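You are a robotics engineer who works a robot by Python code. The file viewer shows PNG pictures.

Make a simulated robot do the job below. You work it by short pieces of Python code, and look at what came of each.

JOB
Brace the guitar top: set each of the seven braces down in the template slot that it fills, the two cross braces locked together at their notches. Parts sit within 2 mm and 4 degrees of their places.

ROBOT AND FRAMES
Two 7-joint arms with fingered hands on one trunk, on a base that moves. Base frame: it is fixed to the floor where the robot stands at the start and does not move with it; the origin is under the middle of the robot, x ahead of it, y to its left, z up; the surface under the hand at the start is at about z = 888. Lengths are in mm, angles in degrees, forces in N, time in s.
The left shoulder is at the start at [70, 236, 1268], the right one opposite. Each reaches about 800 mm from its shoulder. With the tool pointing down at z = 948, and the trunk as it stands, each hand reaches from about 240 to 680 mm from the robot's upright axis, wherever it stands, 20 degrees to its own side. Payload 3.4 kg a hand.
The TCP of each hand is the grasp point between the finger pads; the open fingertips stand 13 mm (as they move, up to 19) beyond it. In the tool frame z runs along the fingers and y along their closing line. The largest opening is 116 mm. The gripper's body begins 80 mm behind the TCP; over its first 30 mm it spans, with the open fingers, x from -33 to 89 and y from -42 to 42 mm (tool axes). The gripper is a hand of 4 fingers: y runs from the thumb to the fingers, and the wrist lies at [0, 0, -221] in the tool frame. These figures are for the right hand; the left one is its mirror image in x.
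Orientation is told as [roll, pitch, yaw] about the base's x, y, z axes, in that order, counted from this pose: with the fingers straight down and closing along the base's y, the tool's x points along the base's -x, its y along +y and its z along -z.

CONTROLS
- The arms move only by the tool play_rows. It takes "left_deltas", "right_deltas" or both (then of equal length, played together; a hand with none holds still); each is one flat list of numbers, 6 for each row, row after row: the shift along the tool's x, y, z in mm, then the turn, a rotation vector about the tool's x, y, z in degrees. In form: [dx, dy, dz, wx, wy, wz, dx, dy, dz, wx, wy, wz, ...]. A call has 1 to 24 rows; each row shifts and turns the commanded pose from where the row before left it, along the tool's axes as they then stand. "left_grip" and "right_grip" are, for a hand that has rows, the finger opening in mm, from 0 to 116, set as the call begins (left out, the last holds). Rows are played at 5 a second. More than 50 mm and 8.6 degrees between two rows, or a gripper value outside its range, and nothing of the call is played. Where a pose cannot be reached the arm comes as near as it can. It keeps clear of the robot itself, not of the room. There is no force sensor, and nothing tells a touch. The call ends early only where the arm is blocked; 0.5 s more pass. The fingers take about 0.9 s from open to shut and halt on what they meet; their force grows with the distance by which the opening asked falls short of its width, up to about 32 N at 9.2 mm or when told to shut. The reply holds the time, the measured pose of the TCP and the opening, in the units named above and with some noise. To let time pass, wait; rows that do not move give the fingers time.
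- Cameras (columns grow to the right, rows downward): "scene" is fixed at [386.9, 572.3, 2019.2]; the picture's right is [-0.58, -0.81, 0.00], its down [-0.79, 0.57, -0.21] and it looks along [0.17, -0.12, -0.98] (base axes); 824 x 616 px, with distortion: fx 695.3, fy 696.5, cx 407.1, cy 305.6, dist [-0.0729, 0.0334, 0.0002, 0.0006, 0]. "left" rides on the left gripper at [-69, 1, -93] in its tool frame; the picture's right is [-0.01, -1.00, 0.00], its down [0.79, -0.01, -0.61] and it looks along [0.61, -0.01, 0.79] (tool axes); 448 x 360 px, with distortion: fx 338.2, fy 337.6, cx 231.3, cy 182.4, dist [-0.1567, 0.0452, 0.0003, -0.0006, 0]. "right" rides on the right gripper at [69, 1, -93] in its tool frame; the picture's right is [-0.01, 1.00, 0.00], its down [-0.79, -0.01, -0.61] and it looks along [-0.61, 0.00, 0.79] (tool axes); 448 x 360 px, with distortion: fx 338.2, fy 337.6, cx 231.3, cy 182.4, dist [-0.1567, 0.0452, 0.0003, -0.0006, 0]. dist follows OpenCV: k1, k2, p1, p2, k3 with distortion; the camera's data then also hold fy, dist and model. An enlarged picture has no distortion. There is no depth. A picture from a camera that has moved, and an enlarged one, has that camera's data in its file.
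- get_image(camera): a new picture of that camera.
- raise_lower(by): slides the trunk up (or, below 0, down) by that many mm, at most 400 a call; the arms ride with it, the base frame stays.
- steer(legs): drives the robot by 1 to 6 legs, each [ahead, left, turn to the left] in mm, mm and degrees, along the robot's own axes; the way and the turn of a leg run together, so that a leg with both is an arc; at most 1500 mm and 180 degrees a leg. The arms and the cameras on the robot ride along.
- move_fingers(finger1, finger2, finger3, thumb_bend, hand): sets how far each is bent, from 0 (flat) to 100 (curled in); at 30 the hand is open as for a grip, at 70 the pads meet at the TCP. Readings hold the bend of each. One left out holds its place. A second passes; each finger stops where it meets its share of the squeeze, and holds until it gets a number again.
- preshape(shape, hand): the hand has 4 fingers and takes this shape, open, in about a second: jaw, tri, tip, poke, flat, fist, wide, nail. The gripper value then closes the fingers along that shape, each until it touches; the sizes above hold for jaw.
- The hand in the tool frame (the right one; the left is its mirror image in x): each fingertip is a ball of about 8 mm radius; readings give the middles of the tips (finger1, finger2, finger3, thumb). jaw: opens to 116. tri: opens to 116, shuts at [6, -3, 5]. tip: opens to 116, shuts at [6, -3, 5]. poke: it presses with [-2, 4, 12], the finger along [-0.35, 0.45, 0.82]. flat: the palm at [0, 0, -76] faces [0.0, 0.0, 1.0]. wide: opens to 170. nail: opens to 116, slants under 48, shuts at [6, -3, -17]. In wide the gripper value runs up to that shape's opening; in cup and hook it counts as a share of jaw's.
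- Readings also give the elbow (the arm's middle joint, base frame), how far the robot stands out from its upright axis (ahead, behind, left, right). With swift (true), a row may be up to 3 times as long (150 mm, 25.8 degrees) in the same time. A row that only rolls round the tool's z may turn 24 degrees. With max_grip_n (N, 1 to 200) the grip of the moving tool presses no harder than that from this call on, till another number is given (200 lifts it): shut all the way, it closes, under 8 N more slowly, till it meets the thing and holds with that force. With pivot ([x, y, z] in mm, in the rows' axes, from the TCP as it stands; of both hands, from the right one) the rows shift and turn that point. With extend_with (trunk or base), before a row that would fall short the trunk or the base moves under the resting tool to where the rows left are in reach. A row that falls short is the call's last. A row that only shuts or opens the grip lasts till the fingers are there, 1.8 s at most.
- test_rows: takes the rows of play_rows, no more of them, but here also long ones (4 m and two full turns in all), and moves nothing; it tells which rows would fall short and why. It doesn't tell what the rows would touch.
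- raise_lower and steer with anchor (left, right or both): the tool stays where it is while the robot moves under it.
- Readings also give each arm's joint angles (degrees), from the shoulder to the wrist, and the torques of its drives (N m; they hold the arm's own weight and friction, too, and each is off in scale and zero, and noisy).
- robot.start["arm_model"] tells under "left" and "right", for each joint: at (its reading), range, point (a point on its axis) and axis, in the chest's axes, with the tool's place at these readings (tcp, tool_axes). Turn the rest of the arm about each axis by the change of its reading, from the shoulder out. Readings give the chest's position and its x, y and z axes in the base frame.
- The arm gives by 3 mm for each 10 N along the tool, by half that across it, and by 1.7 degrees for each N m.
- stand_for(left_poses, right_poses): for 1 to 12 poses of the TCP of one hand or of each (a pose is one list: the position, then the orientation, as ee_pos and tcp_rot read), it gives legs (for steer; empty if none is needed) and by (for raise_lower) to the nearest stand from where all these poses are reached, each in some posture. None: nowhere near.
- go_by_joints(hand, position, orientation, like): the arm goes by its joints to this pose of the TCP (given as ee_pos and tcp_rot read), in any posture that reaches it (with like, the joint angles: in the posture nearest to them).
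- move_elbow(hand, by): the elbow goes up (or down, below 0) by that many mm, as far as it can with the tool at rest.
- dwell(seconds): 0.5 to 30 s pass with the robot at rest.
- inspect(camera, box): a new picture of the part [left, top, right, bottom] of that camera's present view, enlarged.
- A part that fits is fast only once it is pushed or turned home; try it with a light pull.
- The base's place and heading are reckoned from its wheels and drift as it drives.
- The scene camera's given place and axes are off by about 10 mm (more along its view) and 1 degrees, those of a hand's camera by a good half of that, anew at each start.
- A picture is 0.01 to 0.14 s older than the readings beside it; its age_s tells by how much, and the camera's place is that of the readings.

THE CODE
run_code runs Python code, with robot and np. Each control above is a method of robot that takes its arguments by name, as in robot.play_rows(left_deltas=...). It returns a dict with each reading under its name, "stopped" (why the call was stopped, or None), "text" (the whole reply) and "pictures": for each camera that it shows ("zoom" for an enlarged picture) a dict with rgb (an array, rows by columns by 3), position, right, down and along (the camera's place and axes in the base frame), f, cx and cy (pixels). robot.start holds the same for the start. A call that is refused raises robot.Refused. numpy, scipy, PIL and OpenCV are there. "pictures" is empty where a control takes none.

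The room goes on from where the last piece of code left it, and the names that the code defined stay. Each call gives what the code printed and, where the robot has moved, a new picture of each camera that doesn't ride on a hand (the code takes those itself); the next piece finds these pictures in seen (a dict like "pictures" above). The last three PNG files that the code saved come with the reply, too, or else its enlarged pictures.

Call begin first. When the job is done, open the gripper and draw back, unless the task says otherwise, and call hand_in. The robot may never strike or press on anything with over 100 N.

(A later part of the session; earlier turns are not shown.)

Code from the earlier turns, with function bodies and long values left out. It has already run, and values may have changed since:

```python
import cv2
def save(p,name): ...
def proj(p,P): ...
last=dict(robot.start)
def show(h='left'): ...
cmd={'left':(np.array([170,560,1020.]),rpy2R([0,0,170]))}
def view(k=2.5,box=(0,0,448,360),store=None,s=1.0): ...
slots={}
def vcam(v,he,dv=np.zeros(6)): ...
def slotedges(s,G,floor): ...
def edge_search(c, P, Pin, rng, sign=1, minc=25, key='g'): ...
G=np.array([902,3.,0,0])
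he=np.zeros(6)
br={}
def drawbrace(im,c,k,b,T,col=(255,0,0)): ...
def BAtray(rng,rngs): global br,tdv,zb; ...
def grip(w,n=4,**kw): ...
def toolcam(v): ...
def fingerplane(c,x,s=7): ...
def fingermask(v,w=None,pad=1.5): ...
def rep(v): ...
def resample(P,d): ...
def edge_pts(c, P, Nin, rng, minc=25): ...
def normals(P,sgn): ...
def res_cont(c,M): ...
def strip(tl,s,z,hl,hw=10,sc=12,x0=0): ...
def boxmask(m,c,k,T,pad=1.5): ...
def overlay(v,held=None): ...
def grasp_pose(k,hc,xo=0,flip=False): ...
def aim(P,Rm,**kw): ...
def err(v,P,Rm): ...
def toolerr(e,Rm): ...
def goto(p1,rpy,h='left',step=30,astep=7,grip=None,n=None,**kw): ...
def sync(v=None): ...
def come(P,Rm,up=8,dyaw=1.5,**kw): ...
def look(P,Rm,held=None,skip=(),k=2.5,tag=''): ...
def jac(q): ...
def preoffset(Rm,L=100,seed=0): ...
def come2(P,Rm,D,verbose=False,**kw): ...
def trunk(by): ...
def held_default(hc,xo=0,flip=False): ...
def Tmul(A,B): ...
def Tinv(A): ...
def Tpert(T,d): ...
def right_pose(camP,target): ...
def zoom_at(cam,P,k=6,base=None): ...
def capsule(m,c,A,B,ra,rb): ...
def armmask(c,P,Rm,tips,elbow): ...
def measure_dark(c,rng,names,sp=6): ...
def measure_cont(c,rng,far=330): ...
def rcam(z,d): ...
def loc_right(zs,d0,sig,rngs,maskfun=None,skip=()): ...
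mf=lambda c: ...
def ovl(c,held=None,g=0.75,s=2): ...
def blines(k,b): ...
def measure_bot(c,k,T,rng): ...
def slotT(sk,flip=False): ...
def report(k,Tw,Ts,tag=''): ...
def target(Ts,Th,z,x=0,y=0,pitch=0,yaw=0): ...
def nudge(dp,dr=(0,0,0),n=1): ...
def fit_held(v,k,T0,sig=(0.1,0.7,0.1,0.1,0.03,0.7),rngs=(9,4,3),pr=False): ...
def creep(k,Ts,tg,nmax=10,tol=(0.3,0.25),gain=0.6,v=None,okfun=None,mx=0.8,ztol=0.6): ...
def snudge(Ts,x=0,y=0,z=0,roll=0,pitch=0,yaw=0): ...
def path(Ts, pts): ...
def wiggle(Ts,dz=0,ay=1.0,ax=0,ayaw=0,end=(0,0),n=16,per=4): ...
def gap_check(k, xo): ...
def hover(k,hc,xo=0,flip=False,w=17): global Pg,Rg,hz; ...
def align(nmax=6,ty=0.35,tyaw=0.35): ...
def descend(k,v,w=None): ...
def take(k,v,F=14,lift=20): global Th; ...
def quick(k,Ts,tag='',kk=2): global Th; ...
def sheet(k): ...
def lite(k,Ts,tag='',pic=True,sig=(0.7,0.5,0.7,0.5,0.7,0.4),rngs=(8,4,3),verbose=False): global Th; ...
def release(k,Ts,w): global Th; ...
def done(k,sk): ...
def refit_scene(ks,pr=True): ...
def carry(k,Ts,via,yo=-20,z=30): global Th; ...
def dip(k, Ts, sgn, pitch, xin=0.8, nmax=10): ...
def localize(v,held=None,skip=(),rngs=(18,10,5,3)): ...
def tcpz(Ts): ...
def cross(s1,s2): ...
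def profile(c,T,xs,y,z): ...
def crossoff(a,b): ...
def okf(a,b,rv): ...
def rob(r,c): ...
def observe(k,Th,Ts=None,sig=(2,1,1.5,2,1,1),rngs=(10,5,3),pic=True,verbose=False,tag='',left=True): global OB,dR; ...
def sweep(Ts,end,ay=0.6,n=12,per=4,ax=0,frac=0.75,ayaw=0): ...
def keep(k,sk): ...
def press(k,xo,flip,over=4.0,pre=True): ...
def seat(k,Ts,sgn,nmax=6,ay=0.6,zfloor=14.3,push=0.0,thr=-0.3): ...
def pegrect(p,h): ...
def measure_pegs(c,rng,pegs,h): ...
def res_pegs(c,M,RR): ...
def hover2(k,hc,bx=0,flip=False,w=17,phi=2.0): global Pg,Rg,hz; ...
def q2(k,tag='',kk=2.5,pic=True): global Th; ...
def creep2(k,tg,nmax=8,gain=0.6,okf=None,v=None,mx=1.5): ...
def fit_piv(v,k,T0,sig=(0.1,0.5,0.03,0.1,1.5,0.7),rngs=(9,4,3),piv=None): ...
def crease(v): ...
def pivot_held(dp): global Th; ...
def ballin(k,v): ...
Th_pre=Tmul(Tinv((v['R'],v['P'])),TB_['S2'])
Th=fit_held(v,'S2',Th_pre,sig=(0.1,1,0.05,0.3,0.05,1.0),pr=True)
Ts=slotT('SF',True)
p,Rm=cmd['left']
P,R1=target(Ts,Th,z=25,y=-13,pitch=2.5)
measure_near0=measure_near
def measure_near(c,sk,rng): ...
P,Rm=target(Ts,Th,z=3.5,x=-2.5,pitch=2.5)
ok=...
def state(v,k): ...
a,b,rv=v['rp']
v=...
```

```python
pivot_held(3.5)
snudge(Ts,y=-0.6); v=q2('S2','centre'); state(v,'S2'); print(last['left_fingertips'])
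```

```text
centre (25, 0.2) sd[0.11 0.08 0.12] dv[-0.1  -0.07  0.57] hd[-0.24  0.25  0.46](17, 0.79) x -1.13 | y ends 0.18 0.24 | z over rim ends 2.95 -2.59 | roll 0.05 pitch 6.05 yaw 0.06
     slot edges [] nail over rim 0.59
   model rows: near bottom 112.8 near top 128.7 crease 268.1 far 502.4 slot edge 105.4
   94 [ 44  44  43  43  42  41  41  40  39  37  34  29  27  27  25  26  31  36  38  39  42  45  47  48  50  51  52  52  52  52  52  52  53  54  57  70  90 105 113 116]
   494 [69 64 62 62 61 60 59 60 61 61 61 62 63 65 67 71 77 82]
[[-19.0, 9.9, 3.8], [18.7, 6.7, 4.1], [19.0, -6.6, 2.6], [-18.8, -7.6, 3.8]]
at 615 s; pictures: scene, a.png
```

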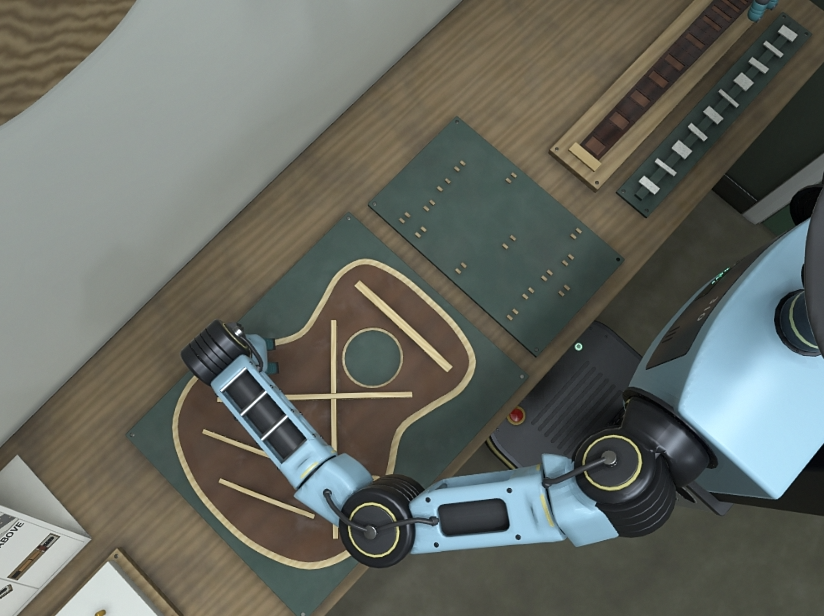

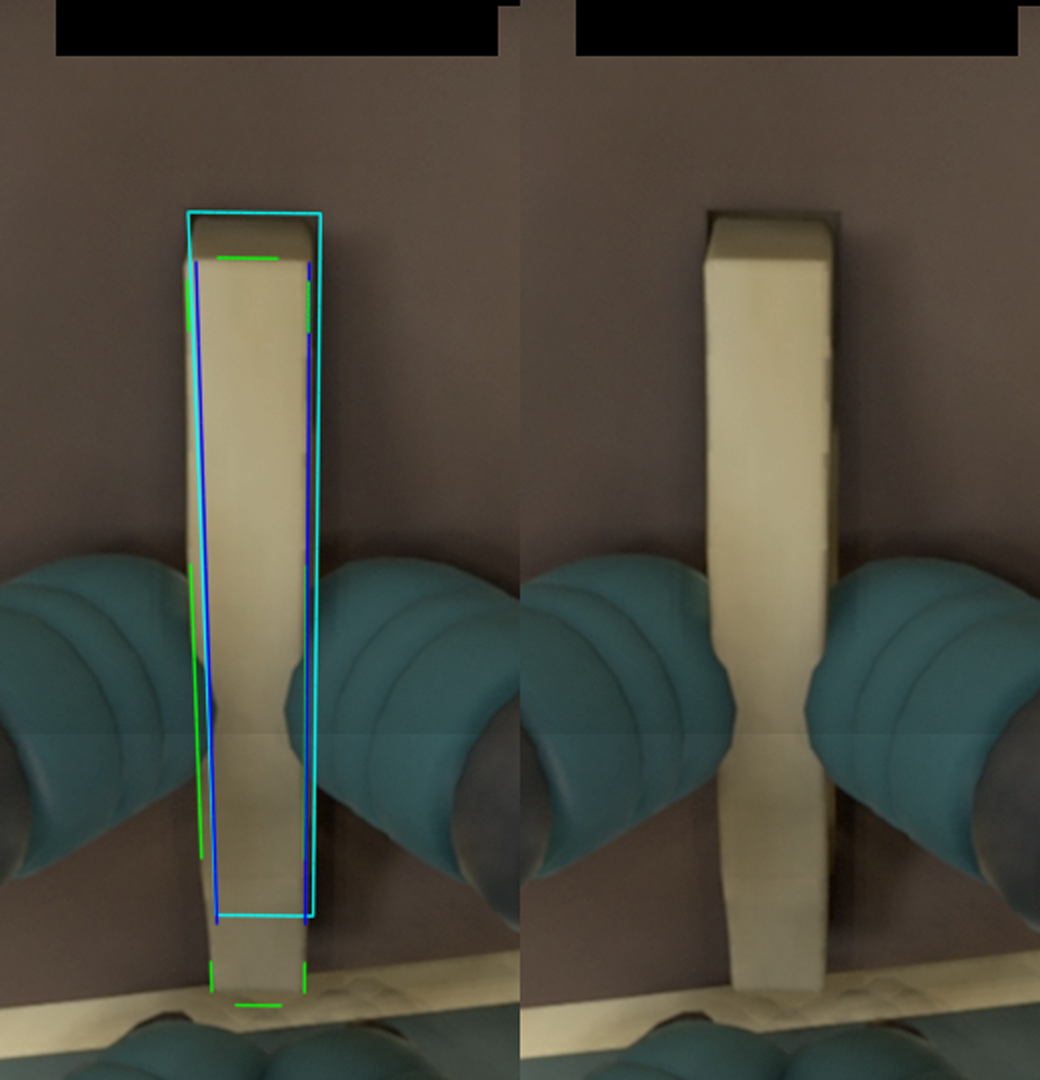

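```python
Th=fit_held(v,'S2',Th_pre,sig=(0.05,1,0.02,0.2,0.02,1.0),pr=True); pivot_held(0.5); report('S2',Tmul((v['R'],v['P']),Th),Ts); state(v,'S2')
P,Rm=target(Ts,Th,z=-0.45,x=-0.1,y=0.0,pitch=2.0); print(err(v,P,Rm).round(2)); e=err(v,P,Rm); nudge(-0.8*e[:3],-0.9*e[3:],n=3); v=q2('S2','lev1'); state(v,'S2')
```

```text
held d [-0.3   0.4   0.01  0.05 -0.    0.11] [(('top', -1), 2), (('tip', -1, -1), 3), (('tip', -1, 1), 3), (('top', 1), 2), (('end', 1), 3), (('tip', 1, -1), 3), (('tip', 1, 1), 3)] (19, 0.45)
 x -0.42 | y ends 0.24 0.17 | z over rim ends 1.35 -1.42 | roll -0.05 pitch 3.01 yaw -0.07
   model rows: near bottom 108.9 near top 128.8 crease 269.5 far 494.5 slot edge 105.4
   90 [ 45  44  44  44  44  44  43  43  42  41  41  40  39  37  34  29  27  27  25  26  31  36  38  39  42  45  47  48  50  51  52  52  52  52  52  52  53  54  57  70  90 105
 113 116]
   486 [79 79 79 79 79 79 78 75 69 64 62 62 61 60 59 60 61 61]
[-0.09 -0.22  0.7  -0.45 -0.91 -0.07]
lev1 (24, 0.13) sd[0.11 0.08 0.12] dv[ 0.54 -0.28  0.67] hd[-0.02 -0.07  0.17](20, 0.48) x -0.81 | y ends 0.41 0.51 | z over rim ends 0.67 -0.99 | roll -0.08 pitch 1.81 yaw 0.11
     slot edges [] nail over rim 0.49
   model rows: near bottom 109.1 near top 129.1 crease 269.7 far 494.7 slot edge 100.9
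   91 [ 47  46  46  45  45  45  44  42  40  44  51  52  51  50  48  46  44  37  34  38  44  46  48  51  55  57  57  57  58  58  58  58  58  58  59  59  60  67  84 104 115 120
 123 125]
   486 [82 82 82 82 82 81 80 76 69 62 57 55 53 51 50 49 49 48]
at 616 s; pictures: scene, a.png
```

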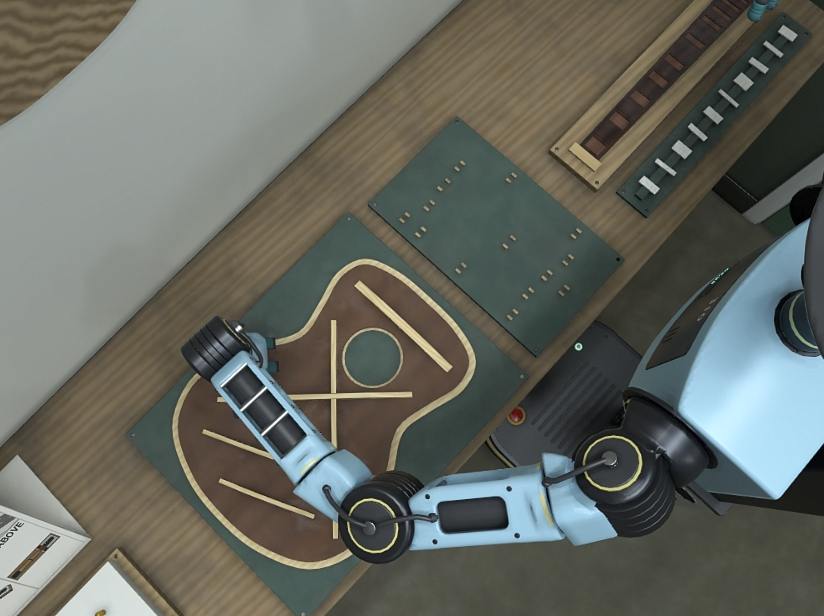

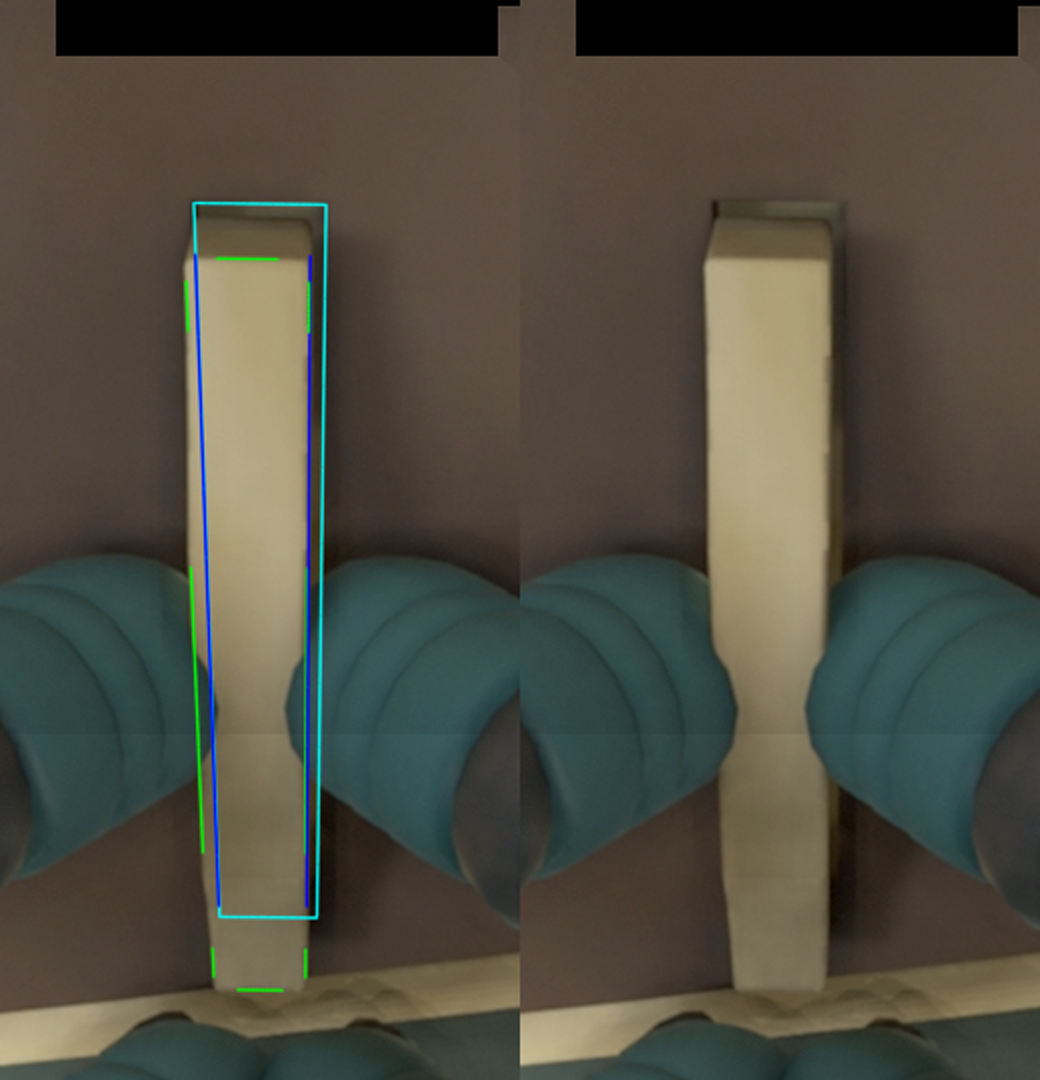

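```python
snudge(Ts,x=0.6,y=-0.35,z=-0.15); v=q2('S2','al2'); state(v,'S2')
a,b,rv=v['rp']
if abs(b[0])>0.3 or max(abs(a[1]),abs(b[1]))>0.3:
    snudge(Ts,x=-0.6*b[0],y=-0.3*(a[1]+b[1]),z=-0.1); v=q2('S2','al3'); state(v,'S2')
```

```text
al2 (21, 0.14) sd[0.11 0.08 0.12] dv[ 0.6  -0.3   0.63] hd[-0.03  0.05 -0.07](20, 0.51) x -0.65 | y ends 0.09 0.13 | z over rim ends 0.65 -1.02 | roll -0.08 pitch 1.82 yaw 0.05
     slot edges [] nail over rim 0.47
   model rows: near bottom 109.4 near top 129.3 crease 270.0 far 494.8 slot edge 102.6
   91 [ 45  45  45  44  44  43  43  42  40  38  36  38  42  43  42  42  41  36  32  35  40  43  45  48  50  52  54  55  55  55  55  56  55  55  56  57  57  62  76  95 108 115
 117 119]
   486 [80 80 80 80 80 80 79 76 71 65 59 55 53 50 49 48 47 47]
al3 (21, 0.13) sd[0.11 0.08 0.12] dv[ 0.59 -0.33  0.64] hd[-0.01  0.   -0.03](20, 0.53) x -0.55 | y ends 0.14 0.14 | z over rim ends 0.66 -1.00 | roll -0.08 pitch 1.81 yaw 0.01
     slot edges [] nail over rim 0.48
   model rows: near bottom 109.5 near top 129.5 crease 270.1 far 494.9 slot edge 103.6
   91 [ 45  45  45  44  44  43  43  42  41  40  38  36  36  37  37  37  36  33  31  35  40  43  45  47  49  51  53  54  55  55  55  55  55  55  56  56  57  60  74  93 107 114
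 117 119]
   486 [79 80 79 79 79 79 78 76 70 64 59 55 52 50 48 48 47 46]
at 618 s; pictures: scene, a.png
```

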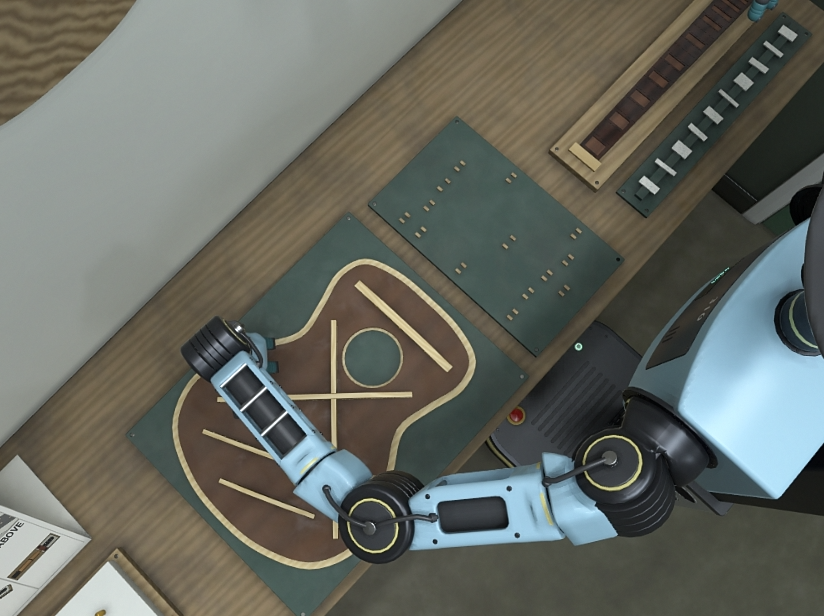

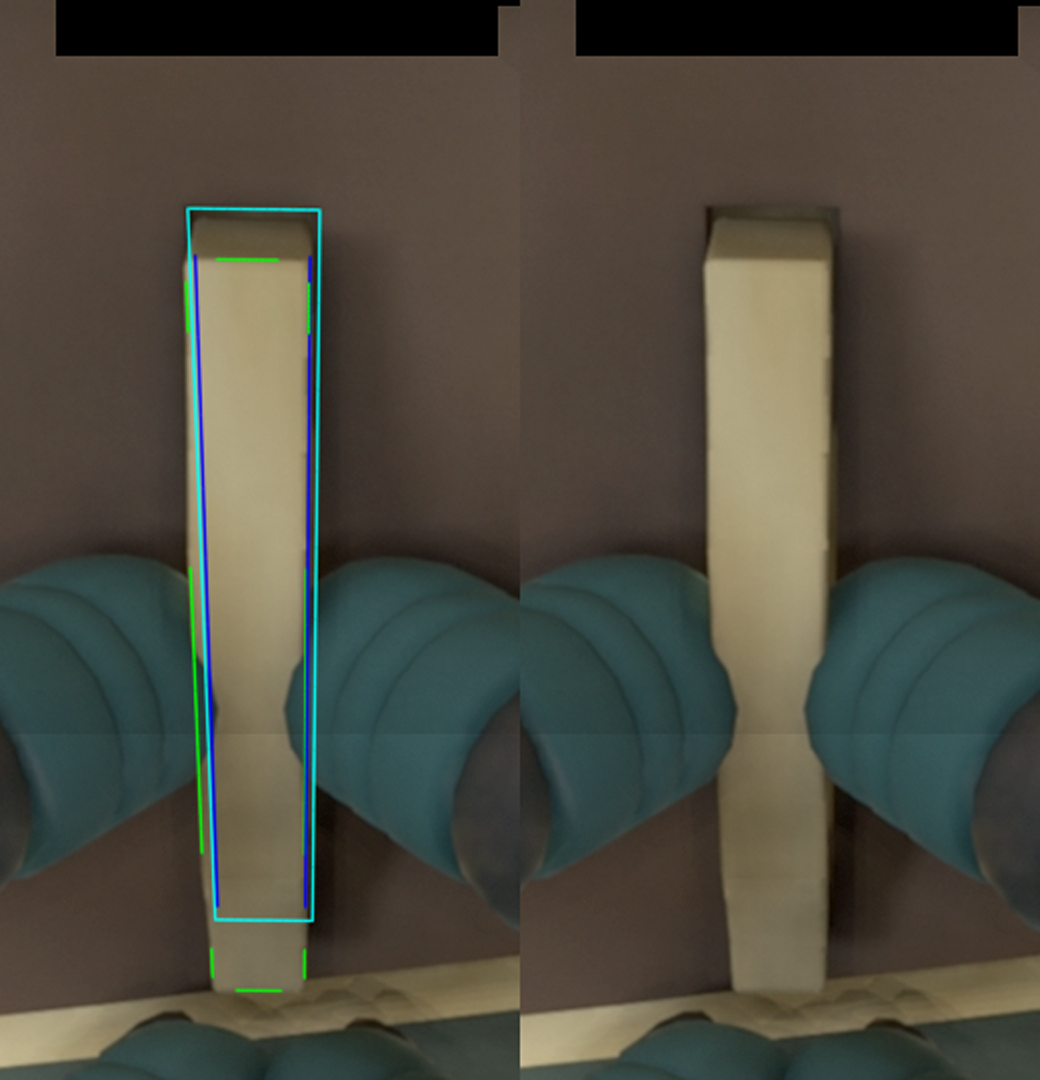

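```python
P,Rm=target(Ts,Th,z=-0.05,x=0.1,y=0.0,pitch=0.4); e=err(v,P,Rm); print(e.round(2)); nudge(-e[:3],-e[3:],n=3); v=q2('S2','lev2'); state(v,'S2')
```

```text
[ 0.15 -0.27  0.29 -0.62 -1.27  0.01]
lev2 (22, 0.1) sd[0.12 0.08 0.13] dv[-0.29  0.37 -0.19] hd[-0.09  0.26  0.49](19, 0.49) x 0.86 | y ends -0.85 -0.32 | z over rim ends -0.02 -0.40 | roll -0.00 pitch 0.42 yaw 0.58
     slot edges [] nail over rim 0.47
   model rows: near bottom 110.3 near top 130.3 crease 270.8 far 495.3 slot edge 115.4
   92 [ 45  45  45  45  45  45  44  44  44  43  43  43  42  41  41  40  40  40  39  38  36  34  33  34  38  40  43  46  49  51  52  53  53  53  53  54  54  55  66  87 107 116
 118 119]
   487 [84 85 85 85 85 85 85 85 85 85 85 85 84 81 77 70 55 39]
at 620 s; pictures: scene, a.png
```

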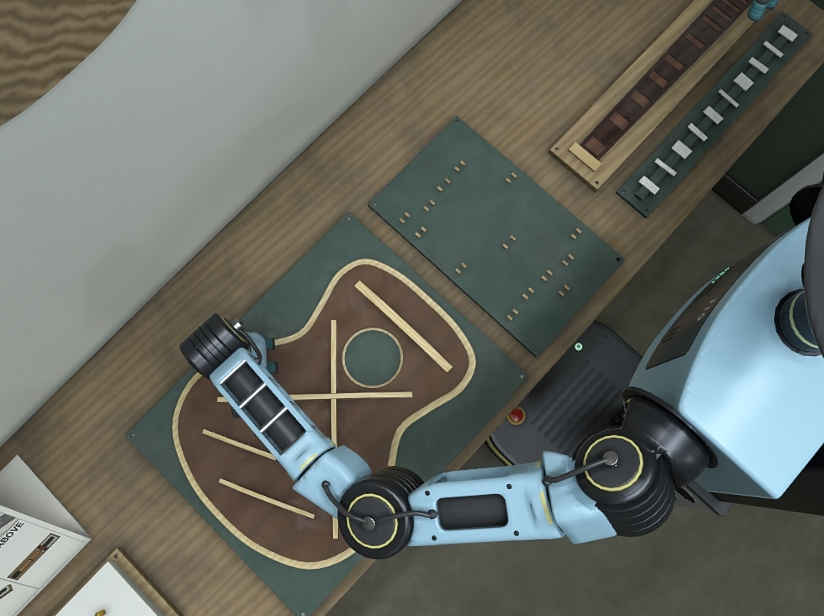

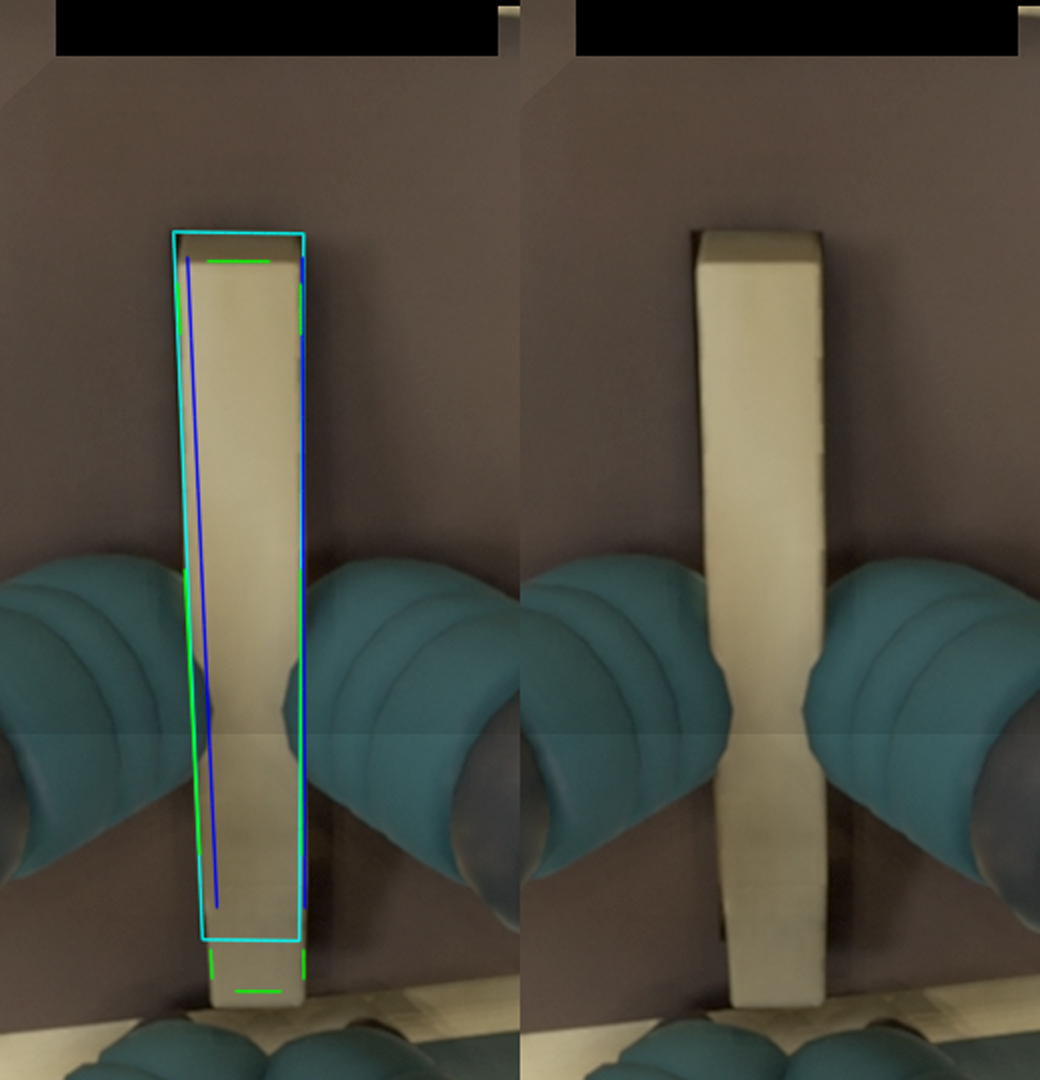

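```python
snudge(Ts,x=-0.5,y=0.45); v=q2('S2','back'); state(v,'S2')
```

```text
back (22, 0.1) sd[0.11 0.08 0.12] dv[-0.36  0.36 -0.15] hd[ 0.1  -0.09  0.02](19, 0.58) x 0.61 | y ends -0.73 -0.23 | z over rim ends -0.06 -0.44 | roll 0.01 pitch 0.41 yaw 0.55
     slot edges [] nail over rim 0.44
   model rows: near bottom 109.3 near top 129.3 crease 269.9 far 494.8 slot edge 112.3
   91 [ 46  45  45  45  45  44  44  44  43  43  42  42  41  40  40  39  38  37  36  34  34  36  40  43  46  48  50  52  53  54  54  54  54  55  56  56  61  77  96 109 115 117
 120 122]
   486 [81 81 81 82 82 81 82 82 82 81 81 81 76 70 57 41 34 34]
at 621 s; pictures: scene, a.png
```

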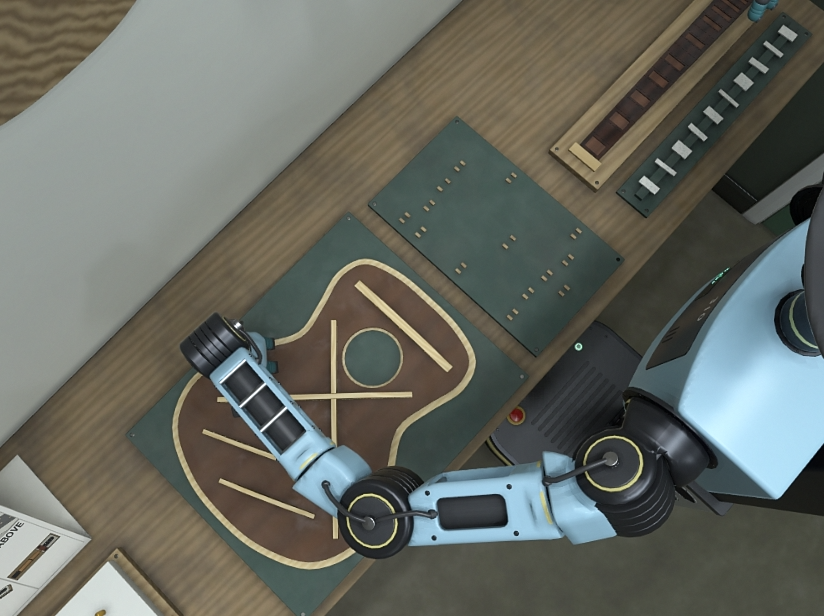

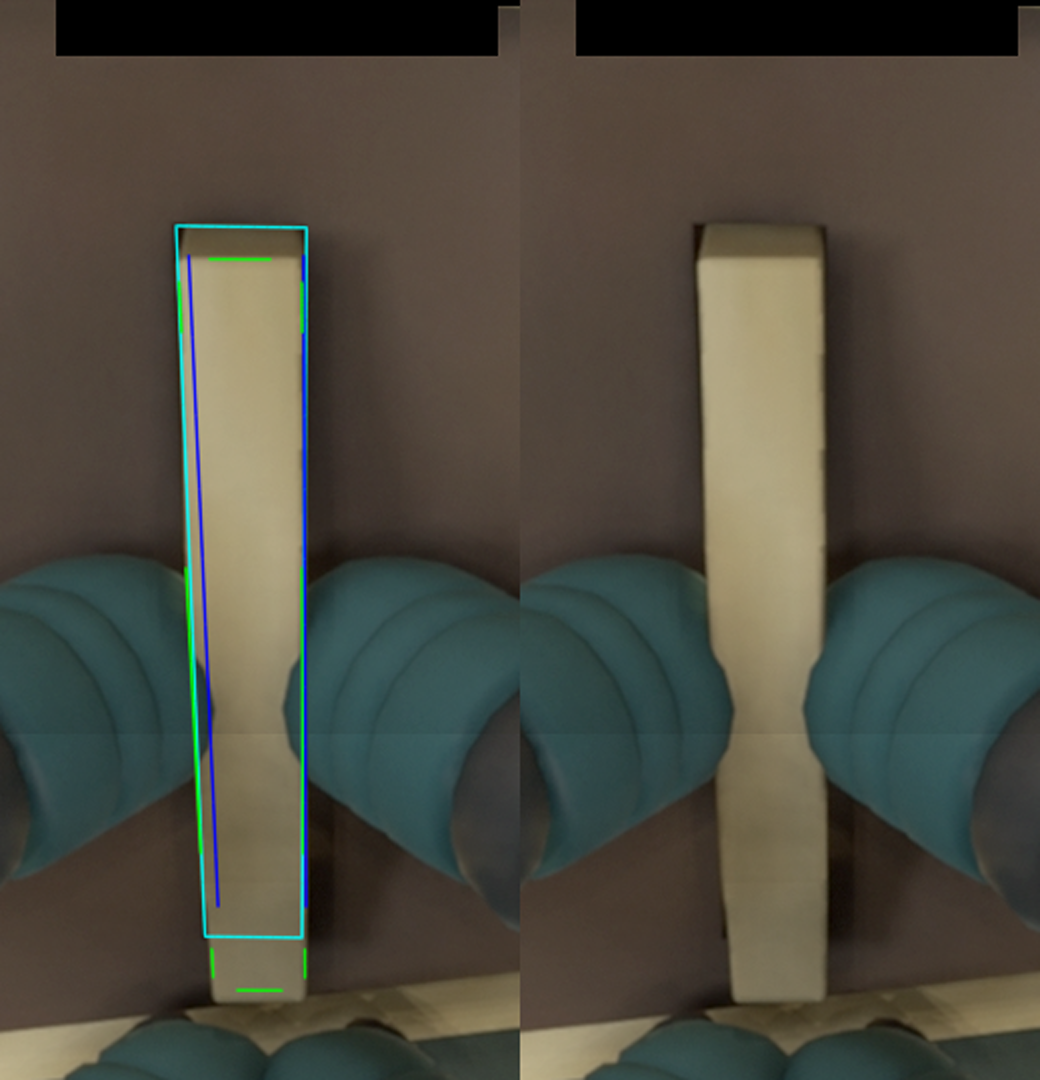

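```python
snudge(Ts,x=-0.35,y=0.4,z=0.1); v=q2('S2','back2'); state(v,'S2'); print(last['left_fingertips'])
```

```text
back2 (21, 0.12) sd[0.11 0.08 0.12] dv[-0.11  0.34 -0.33] hd[-0.01 -0.08 -0.2 ](22, 0.62) x 0.10 | y ends -0.62 -0.30 | z over rim ends -0.14 -0.52 | roll -0.02 pitch 0.42 yaw 0.35
     slot edges [] nail over rim 0.35
   model rows: near bottom 109.4 near top 129.3 crease 269.9 far 494.9 slot edge 108.0
   91 [ 42  42  41  41  41  41  40  39  38  38  38  37  37  37  36  36  39  35  29  31  39  43  46  48  50  51  52  53  53  54  54  54  54  54  55  55  58  68  84 100 108 111
 114 116]
   486 [78 78 78 78 79 79 80 79 77 74 66 46 29 29 34 36 37 36]
[[-19.0, 9.9, 3.8], [18.7, 6.7, 4.1], [19.0, -6.6, 2.6], [-19.0, -8.2, 3.5]]
at 622 s; pictures: scene, a.png
```

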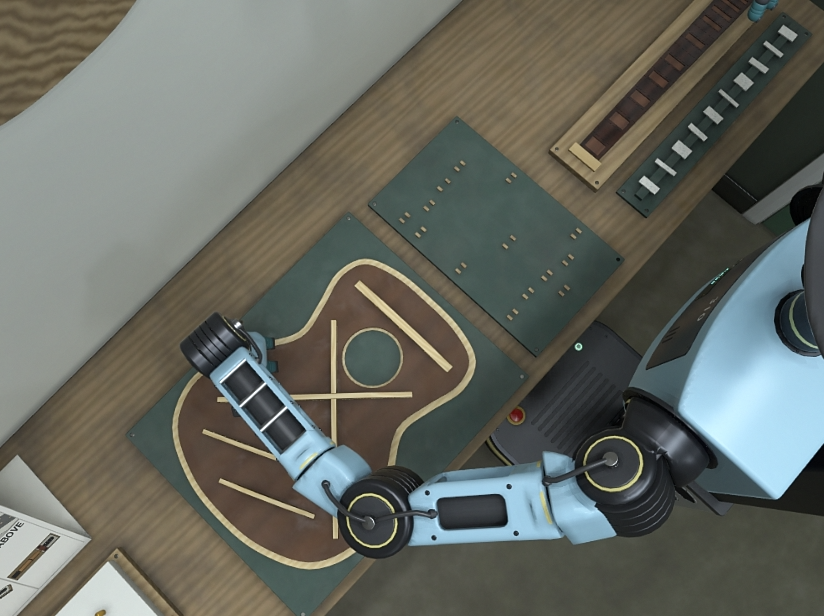

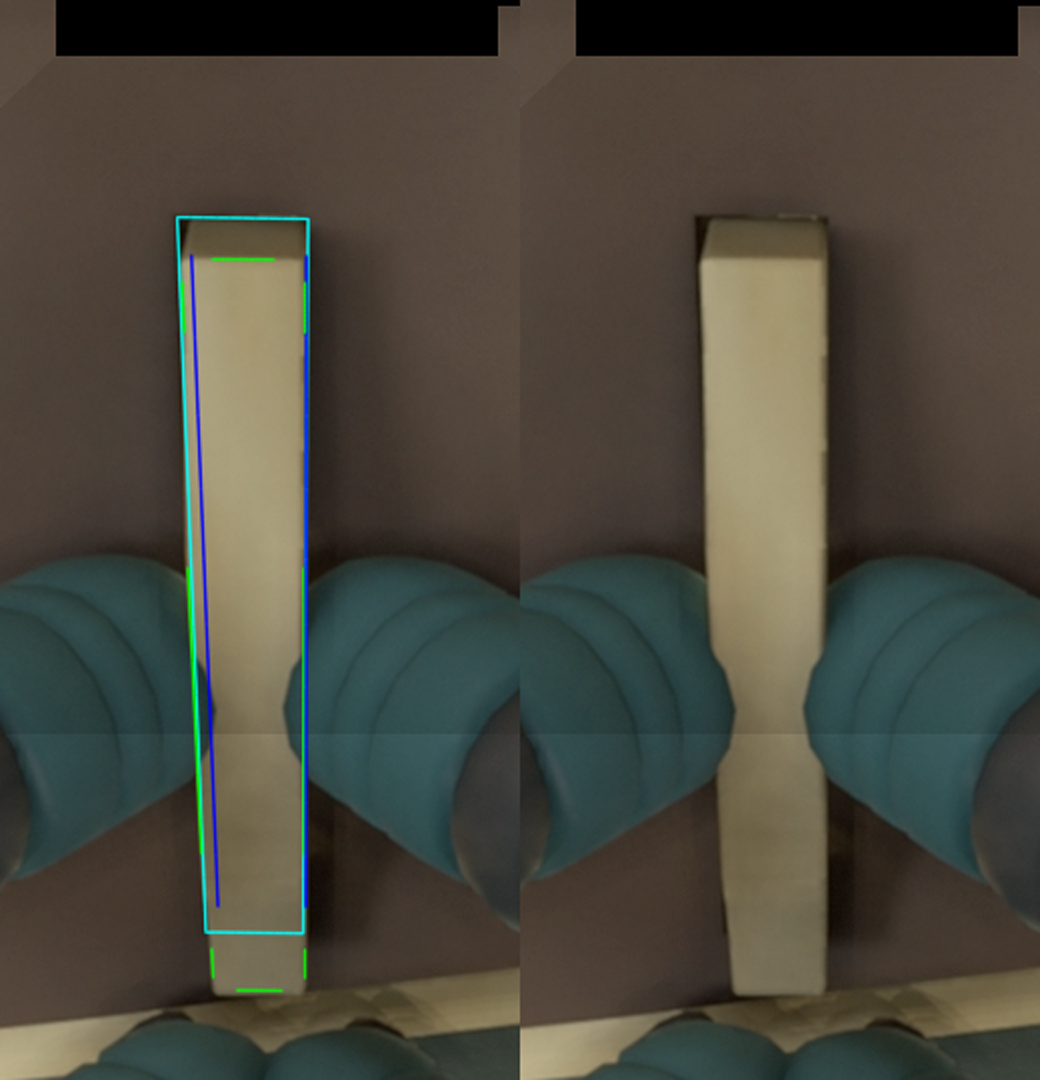

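```python
snudge(Ts,x=0.05,y=0.55); v=q2('S2','across'); state(v,'S2'); print(last['left_fingertips'])
```

```text
across (20, 0.14) sd[0.11 0.08 0.12] dv[-0.99 -0.1  -0.01] hd[-0.02 -0.06  0.01](22, 0.57) x -0.42 | y ends 0.31 0.59 | z over rim ends -0.12 -0.48 | roll -0.02 pitch 0.39 yaw 0.30
     slot edges [] nail over rim 0.38
   model rows: near bottom 109.6 near top 129.5 crease 270.1 far 495.0 slot edge 103.5
   91 [ 44  43  43  43  42  42  41  40  39  38  37  34  34  34  34  34  33  31  31  37  43  45  48  50  52  54  55  56  57  56  56  56  56  57  58  58  58  65  80  98 109 113
 116 118]
   486 [82 82 83 83 83 83 83 81 77 70 56 40 37 40 42 42 41 39]
[[-19.0, 9.9, 3.8], [18.7, 6.7, 4.1], [19.0, -6.6, 2.6], [-19.0, -8.2, 3.5]]
at 623 s; pictures: scene, a.png
```

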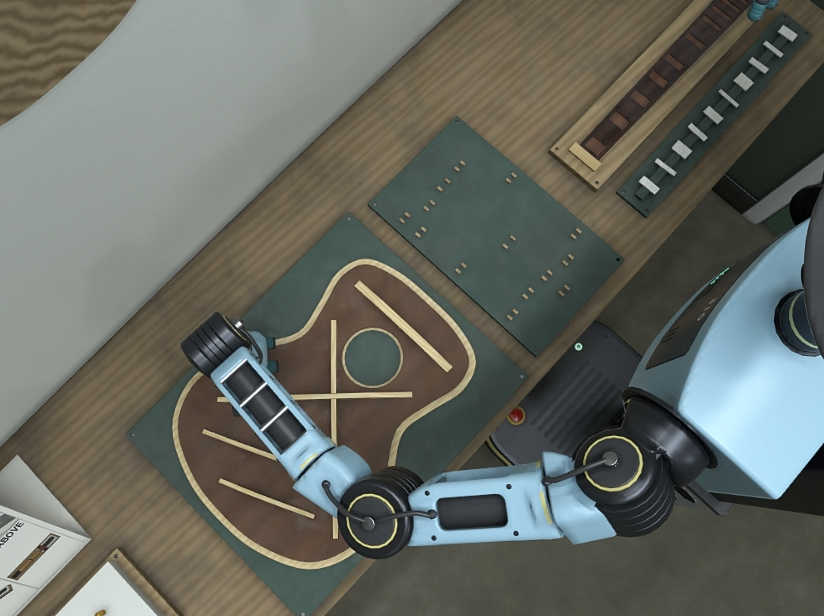

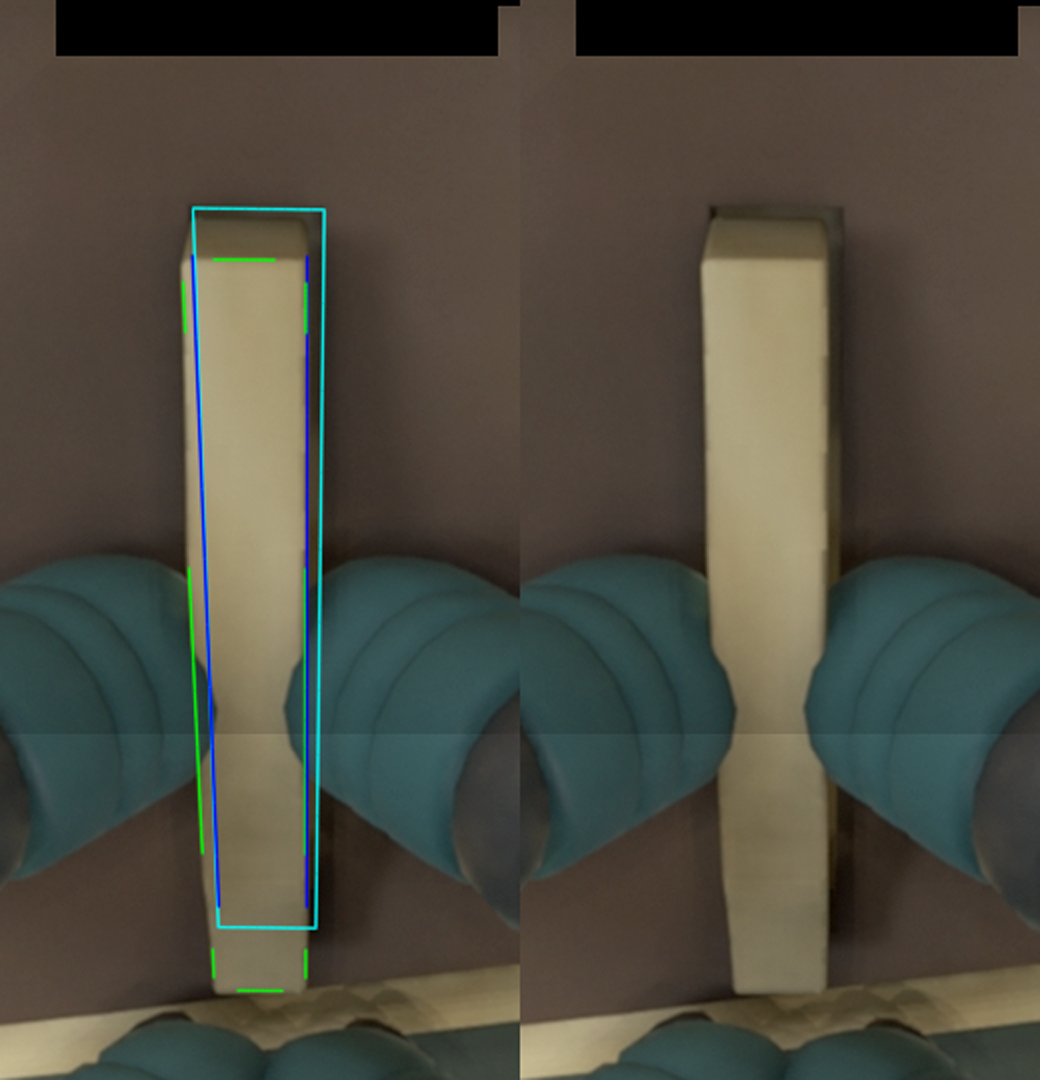

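```python
for i in range(8):
    a,b,rv=v['rp']; x=(a[0]+b[0])/2; y=(a[1]+b[1])/2
    if -0.12<x<0.42 and max(abs(a[1]),abs(b[1]))<0.3: print('good'); break
    snudge(Ts,x=np.clip((0.15-x)*0.55,-0.3,0.3),y=np.clip(-y*0.55,-0.25,0.25),yaw=np.clip(-0.3*rv[2],-0.1,0.1)); v=q2('S2','c%d'%i)
state(v,'S2')
```

```text
c0 (20, 0.14) sd[0.11 0.08 0.12] dv[-1.   -0.07  0.02] hd[-0.02  0.02 -0.19](22, 0.43) x -0.28 | y ends 0.47 0.58 | z over rim ends -0.08 -0.45 | roll -0.01 pitch 0.40 yaw 0.12
     slot edges [] nail over rim 0.41
c1 (20, 0.12) sd[0.11 0.08 0.12] dv[-1.03 -0.1   0.03] hd[-0.01  0.   -0.01](22, 0.43) x -0.27 | y ends 0.48 0.58 | z over rim ends -0.07 -0.44 | roll 0.00 pitch 0.41 yaw 0.11
     slot edges [] nail over rim 0.42
c2 (20, 0.14) sd[0.11 0.08 0.12] dv[-1.04 -0.1   0.02] hd[-0.01  0.   -0.01](22, 0.44) x -0.27 | y ends 0.48 0.58 | z over rim ends -0.07 -0.45 | roll 0.01 pitch 0.41 yaw 0.11
     slot edges [] nail over rim 0.41
c3 (20, 0.14) sd[0.11 0.08 0.12] dv[-1.04 -0.11  0.02] hd[-0.  0. -0.](22, 0.44) x -0.27 | y ends 0.49 0.59 | z over rim ends -0.06 -0.45 | roll 0.01 pitch 0.42 yaw 0.11
     slot edges [] nail over rim 0.42
c4 (21, 0.12) sd[0.11 0.08 0.12] dv[0.58 0.24 0.72] hd[-0.06  0.06  0.09](19, 0.57) x 0.63 | y ends 0.03 0.25 | z over rim ends -0.07 -0.48 | roll 0.05 pitch 0.44 yaw 0.24
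     slot edges [] nail over rim 0.39
c5 (21, 0.11) sd[0.11 0.08 0.12] dv[0.59 0.27 0.71] hd[ 0.02 -0.02 -0.1 ](19, 0.56) x 0.66 | y ends -0.10 0.03 | z over rim ends -0.07 -0.48 | roll 0.05 pitch 0.45 yaw 0.13
     slot edges [] nail over rim 0.39
c6 (21, 0.09) sd[0.1  0.07 0.11] dv[0.17 0.37 0.27] hd[0.02 0.06 0.26](19, 0.41) x 0.69 | y ends -0.05 -0.09 | z over rim ends -0.22 -0.56 | roll 0.04 pitch 0.37 yaw -0.04
     slot edges [] nail over rim 0.28
c7 (21, 0.09) sd[0.1  0.07 0.11] dv[0.04 0.3  0.41] hd[ 0.    0.05 -0.29](22, 0.55) x 0.19 | y ends 0.24 -0.14 | z over rim ends 0.17 -0.21 | roll 0.12 pitch 0.41 yaw -0.41
     slot edges [] nail over rim 0.64
   model rows: near bottom 110.1 near top 130.0 crease 270.6 far 495.4 slot edge 108.9
   92 [ 43  43  43  43  42  41  41  40  40  40  39  38  38  37  37  34  29  28  33  40  44  47  49  52  53  55  55  56  56  57  57  57  57  58  58  59  63  76  94 107 113 116
 118 120]
   487 [80 81 81 81 82 81 80 77 72 61 39 25 27 33 37 38 38 36]
at 629 s; pictures: scene, a.png
```

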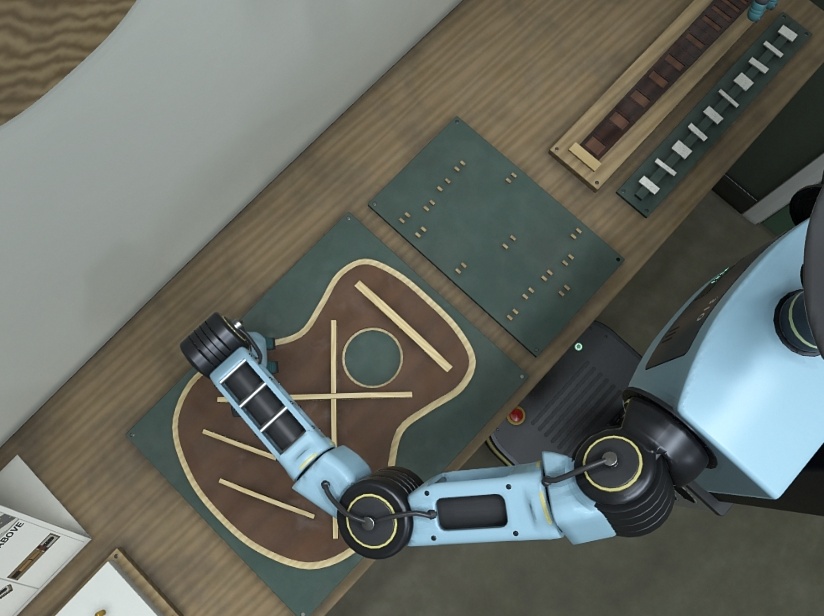

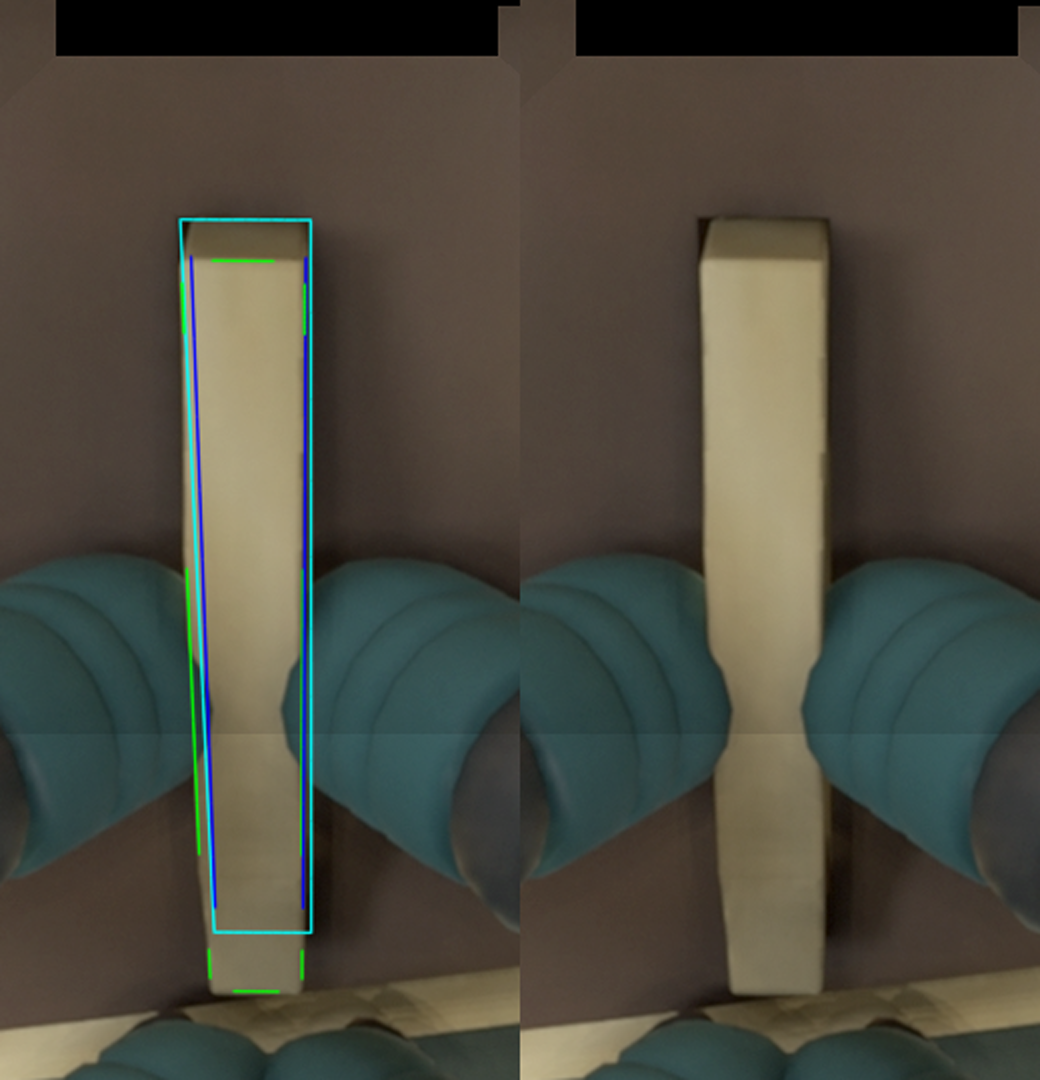

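```python
v0=v
r=grip(9.0,8); print(r['left_gripper_width'],r['left_fingertips'])
v=view(k=2.5); NEAR=None
Tw=Tmul(Ts,(np.eye(3),np.array([0,0,-5.0]))); Th=Tmul(Tinv((v0['R'],v0['P'])),Tw)
localize(v,('S2',Th),skip=('S2',)); sync(v); Th=Tmul(Tinv((v['R'],v['P'])),Tw); state(v,'S2')
im=overlay(v,('S2',Th)); raw=(255*(v['rgb']/255.)**0.75).astype(np.uint8); sl=(slice(0,540),slice(490,750)); save(cv2.resize(np.hstack([im[sl],raw[sl]]),None,fx=2,fy=2,interpolation=cv2.INTER_CUBIC),'a.png')
```

```text
7.3 [[-18.8, 13.8, 5.2], [19.6, 9.6, 3.9], [18.8, -9.1, 3.7], [-19.5, -10.8, 5.3]]
   model rows: near bottom 100.2 near top 119.3 crease 255.1 far 475.3 slot edge 108.4
   82 [ 46  45  45  45  45  46  46  45  46  46  46  45  46  45  45  45  45  44  44  44  43  42  42  41  39  35  31  30  30  30  31  33  34  36  37  38  39  41  48  66  90 104
 108]
   467 [88 88 89 89 89 90 89 86 81 69 50 34 32 33 32 32 32 31]
at 633 s; pictures: scene, a.png
```

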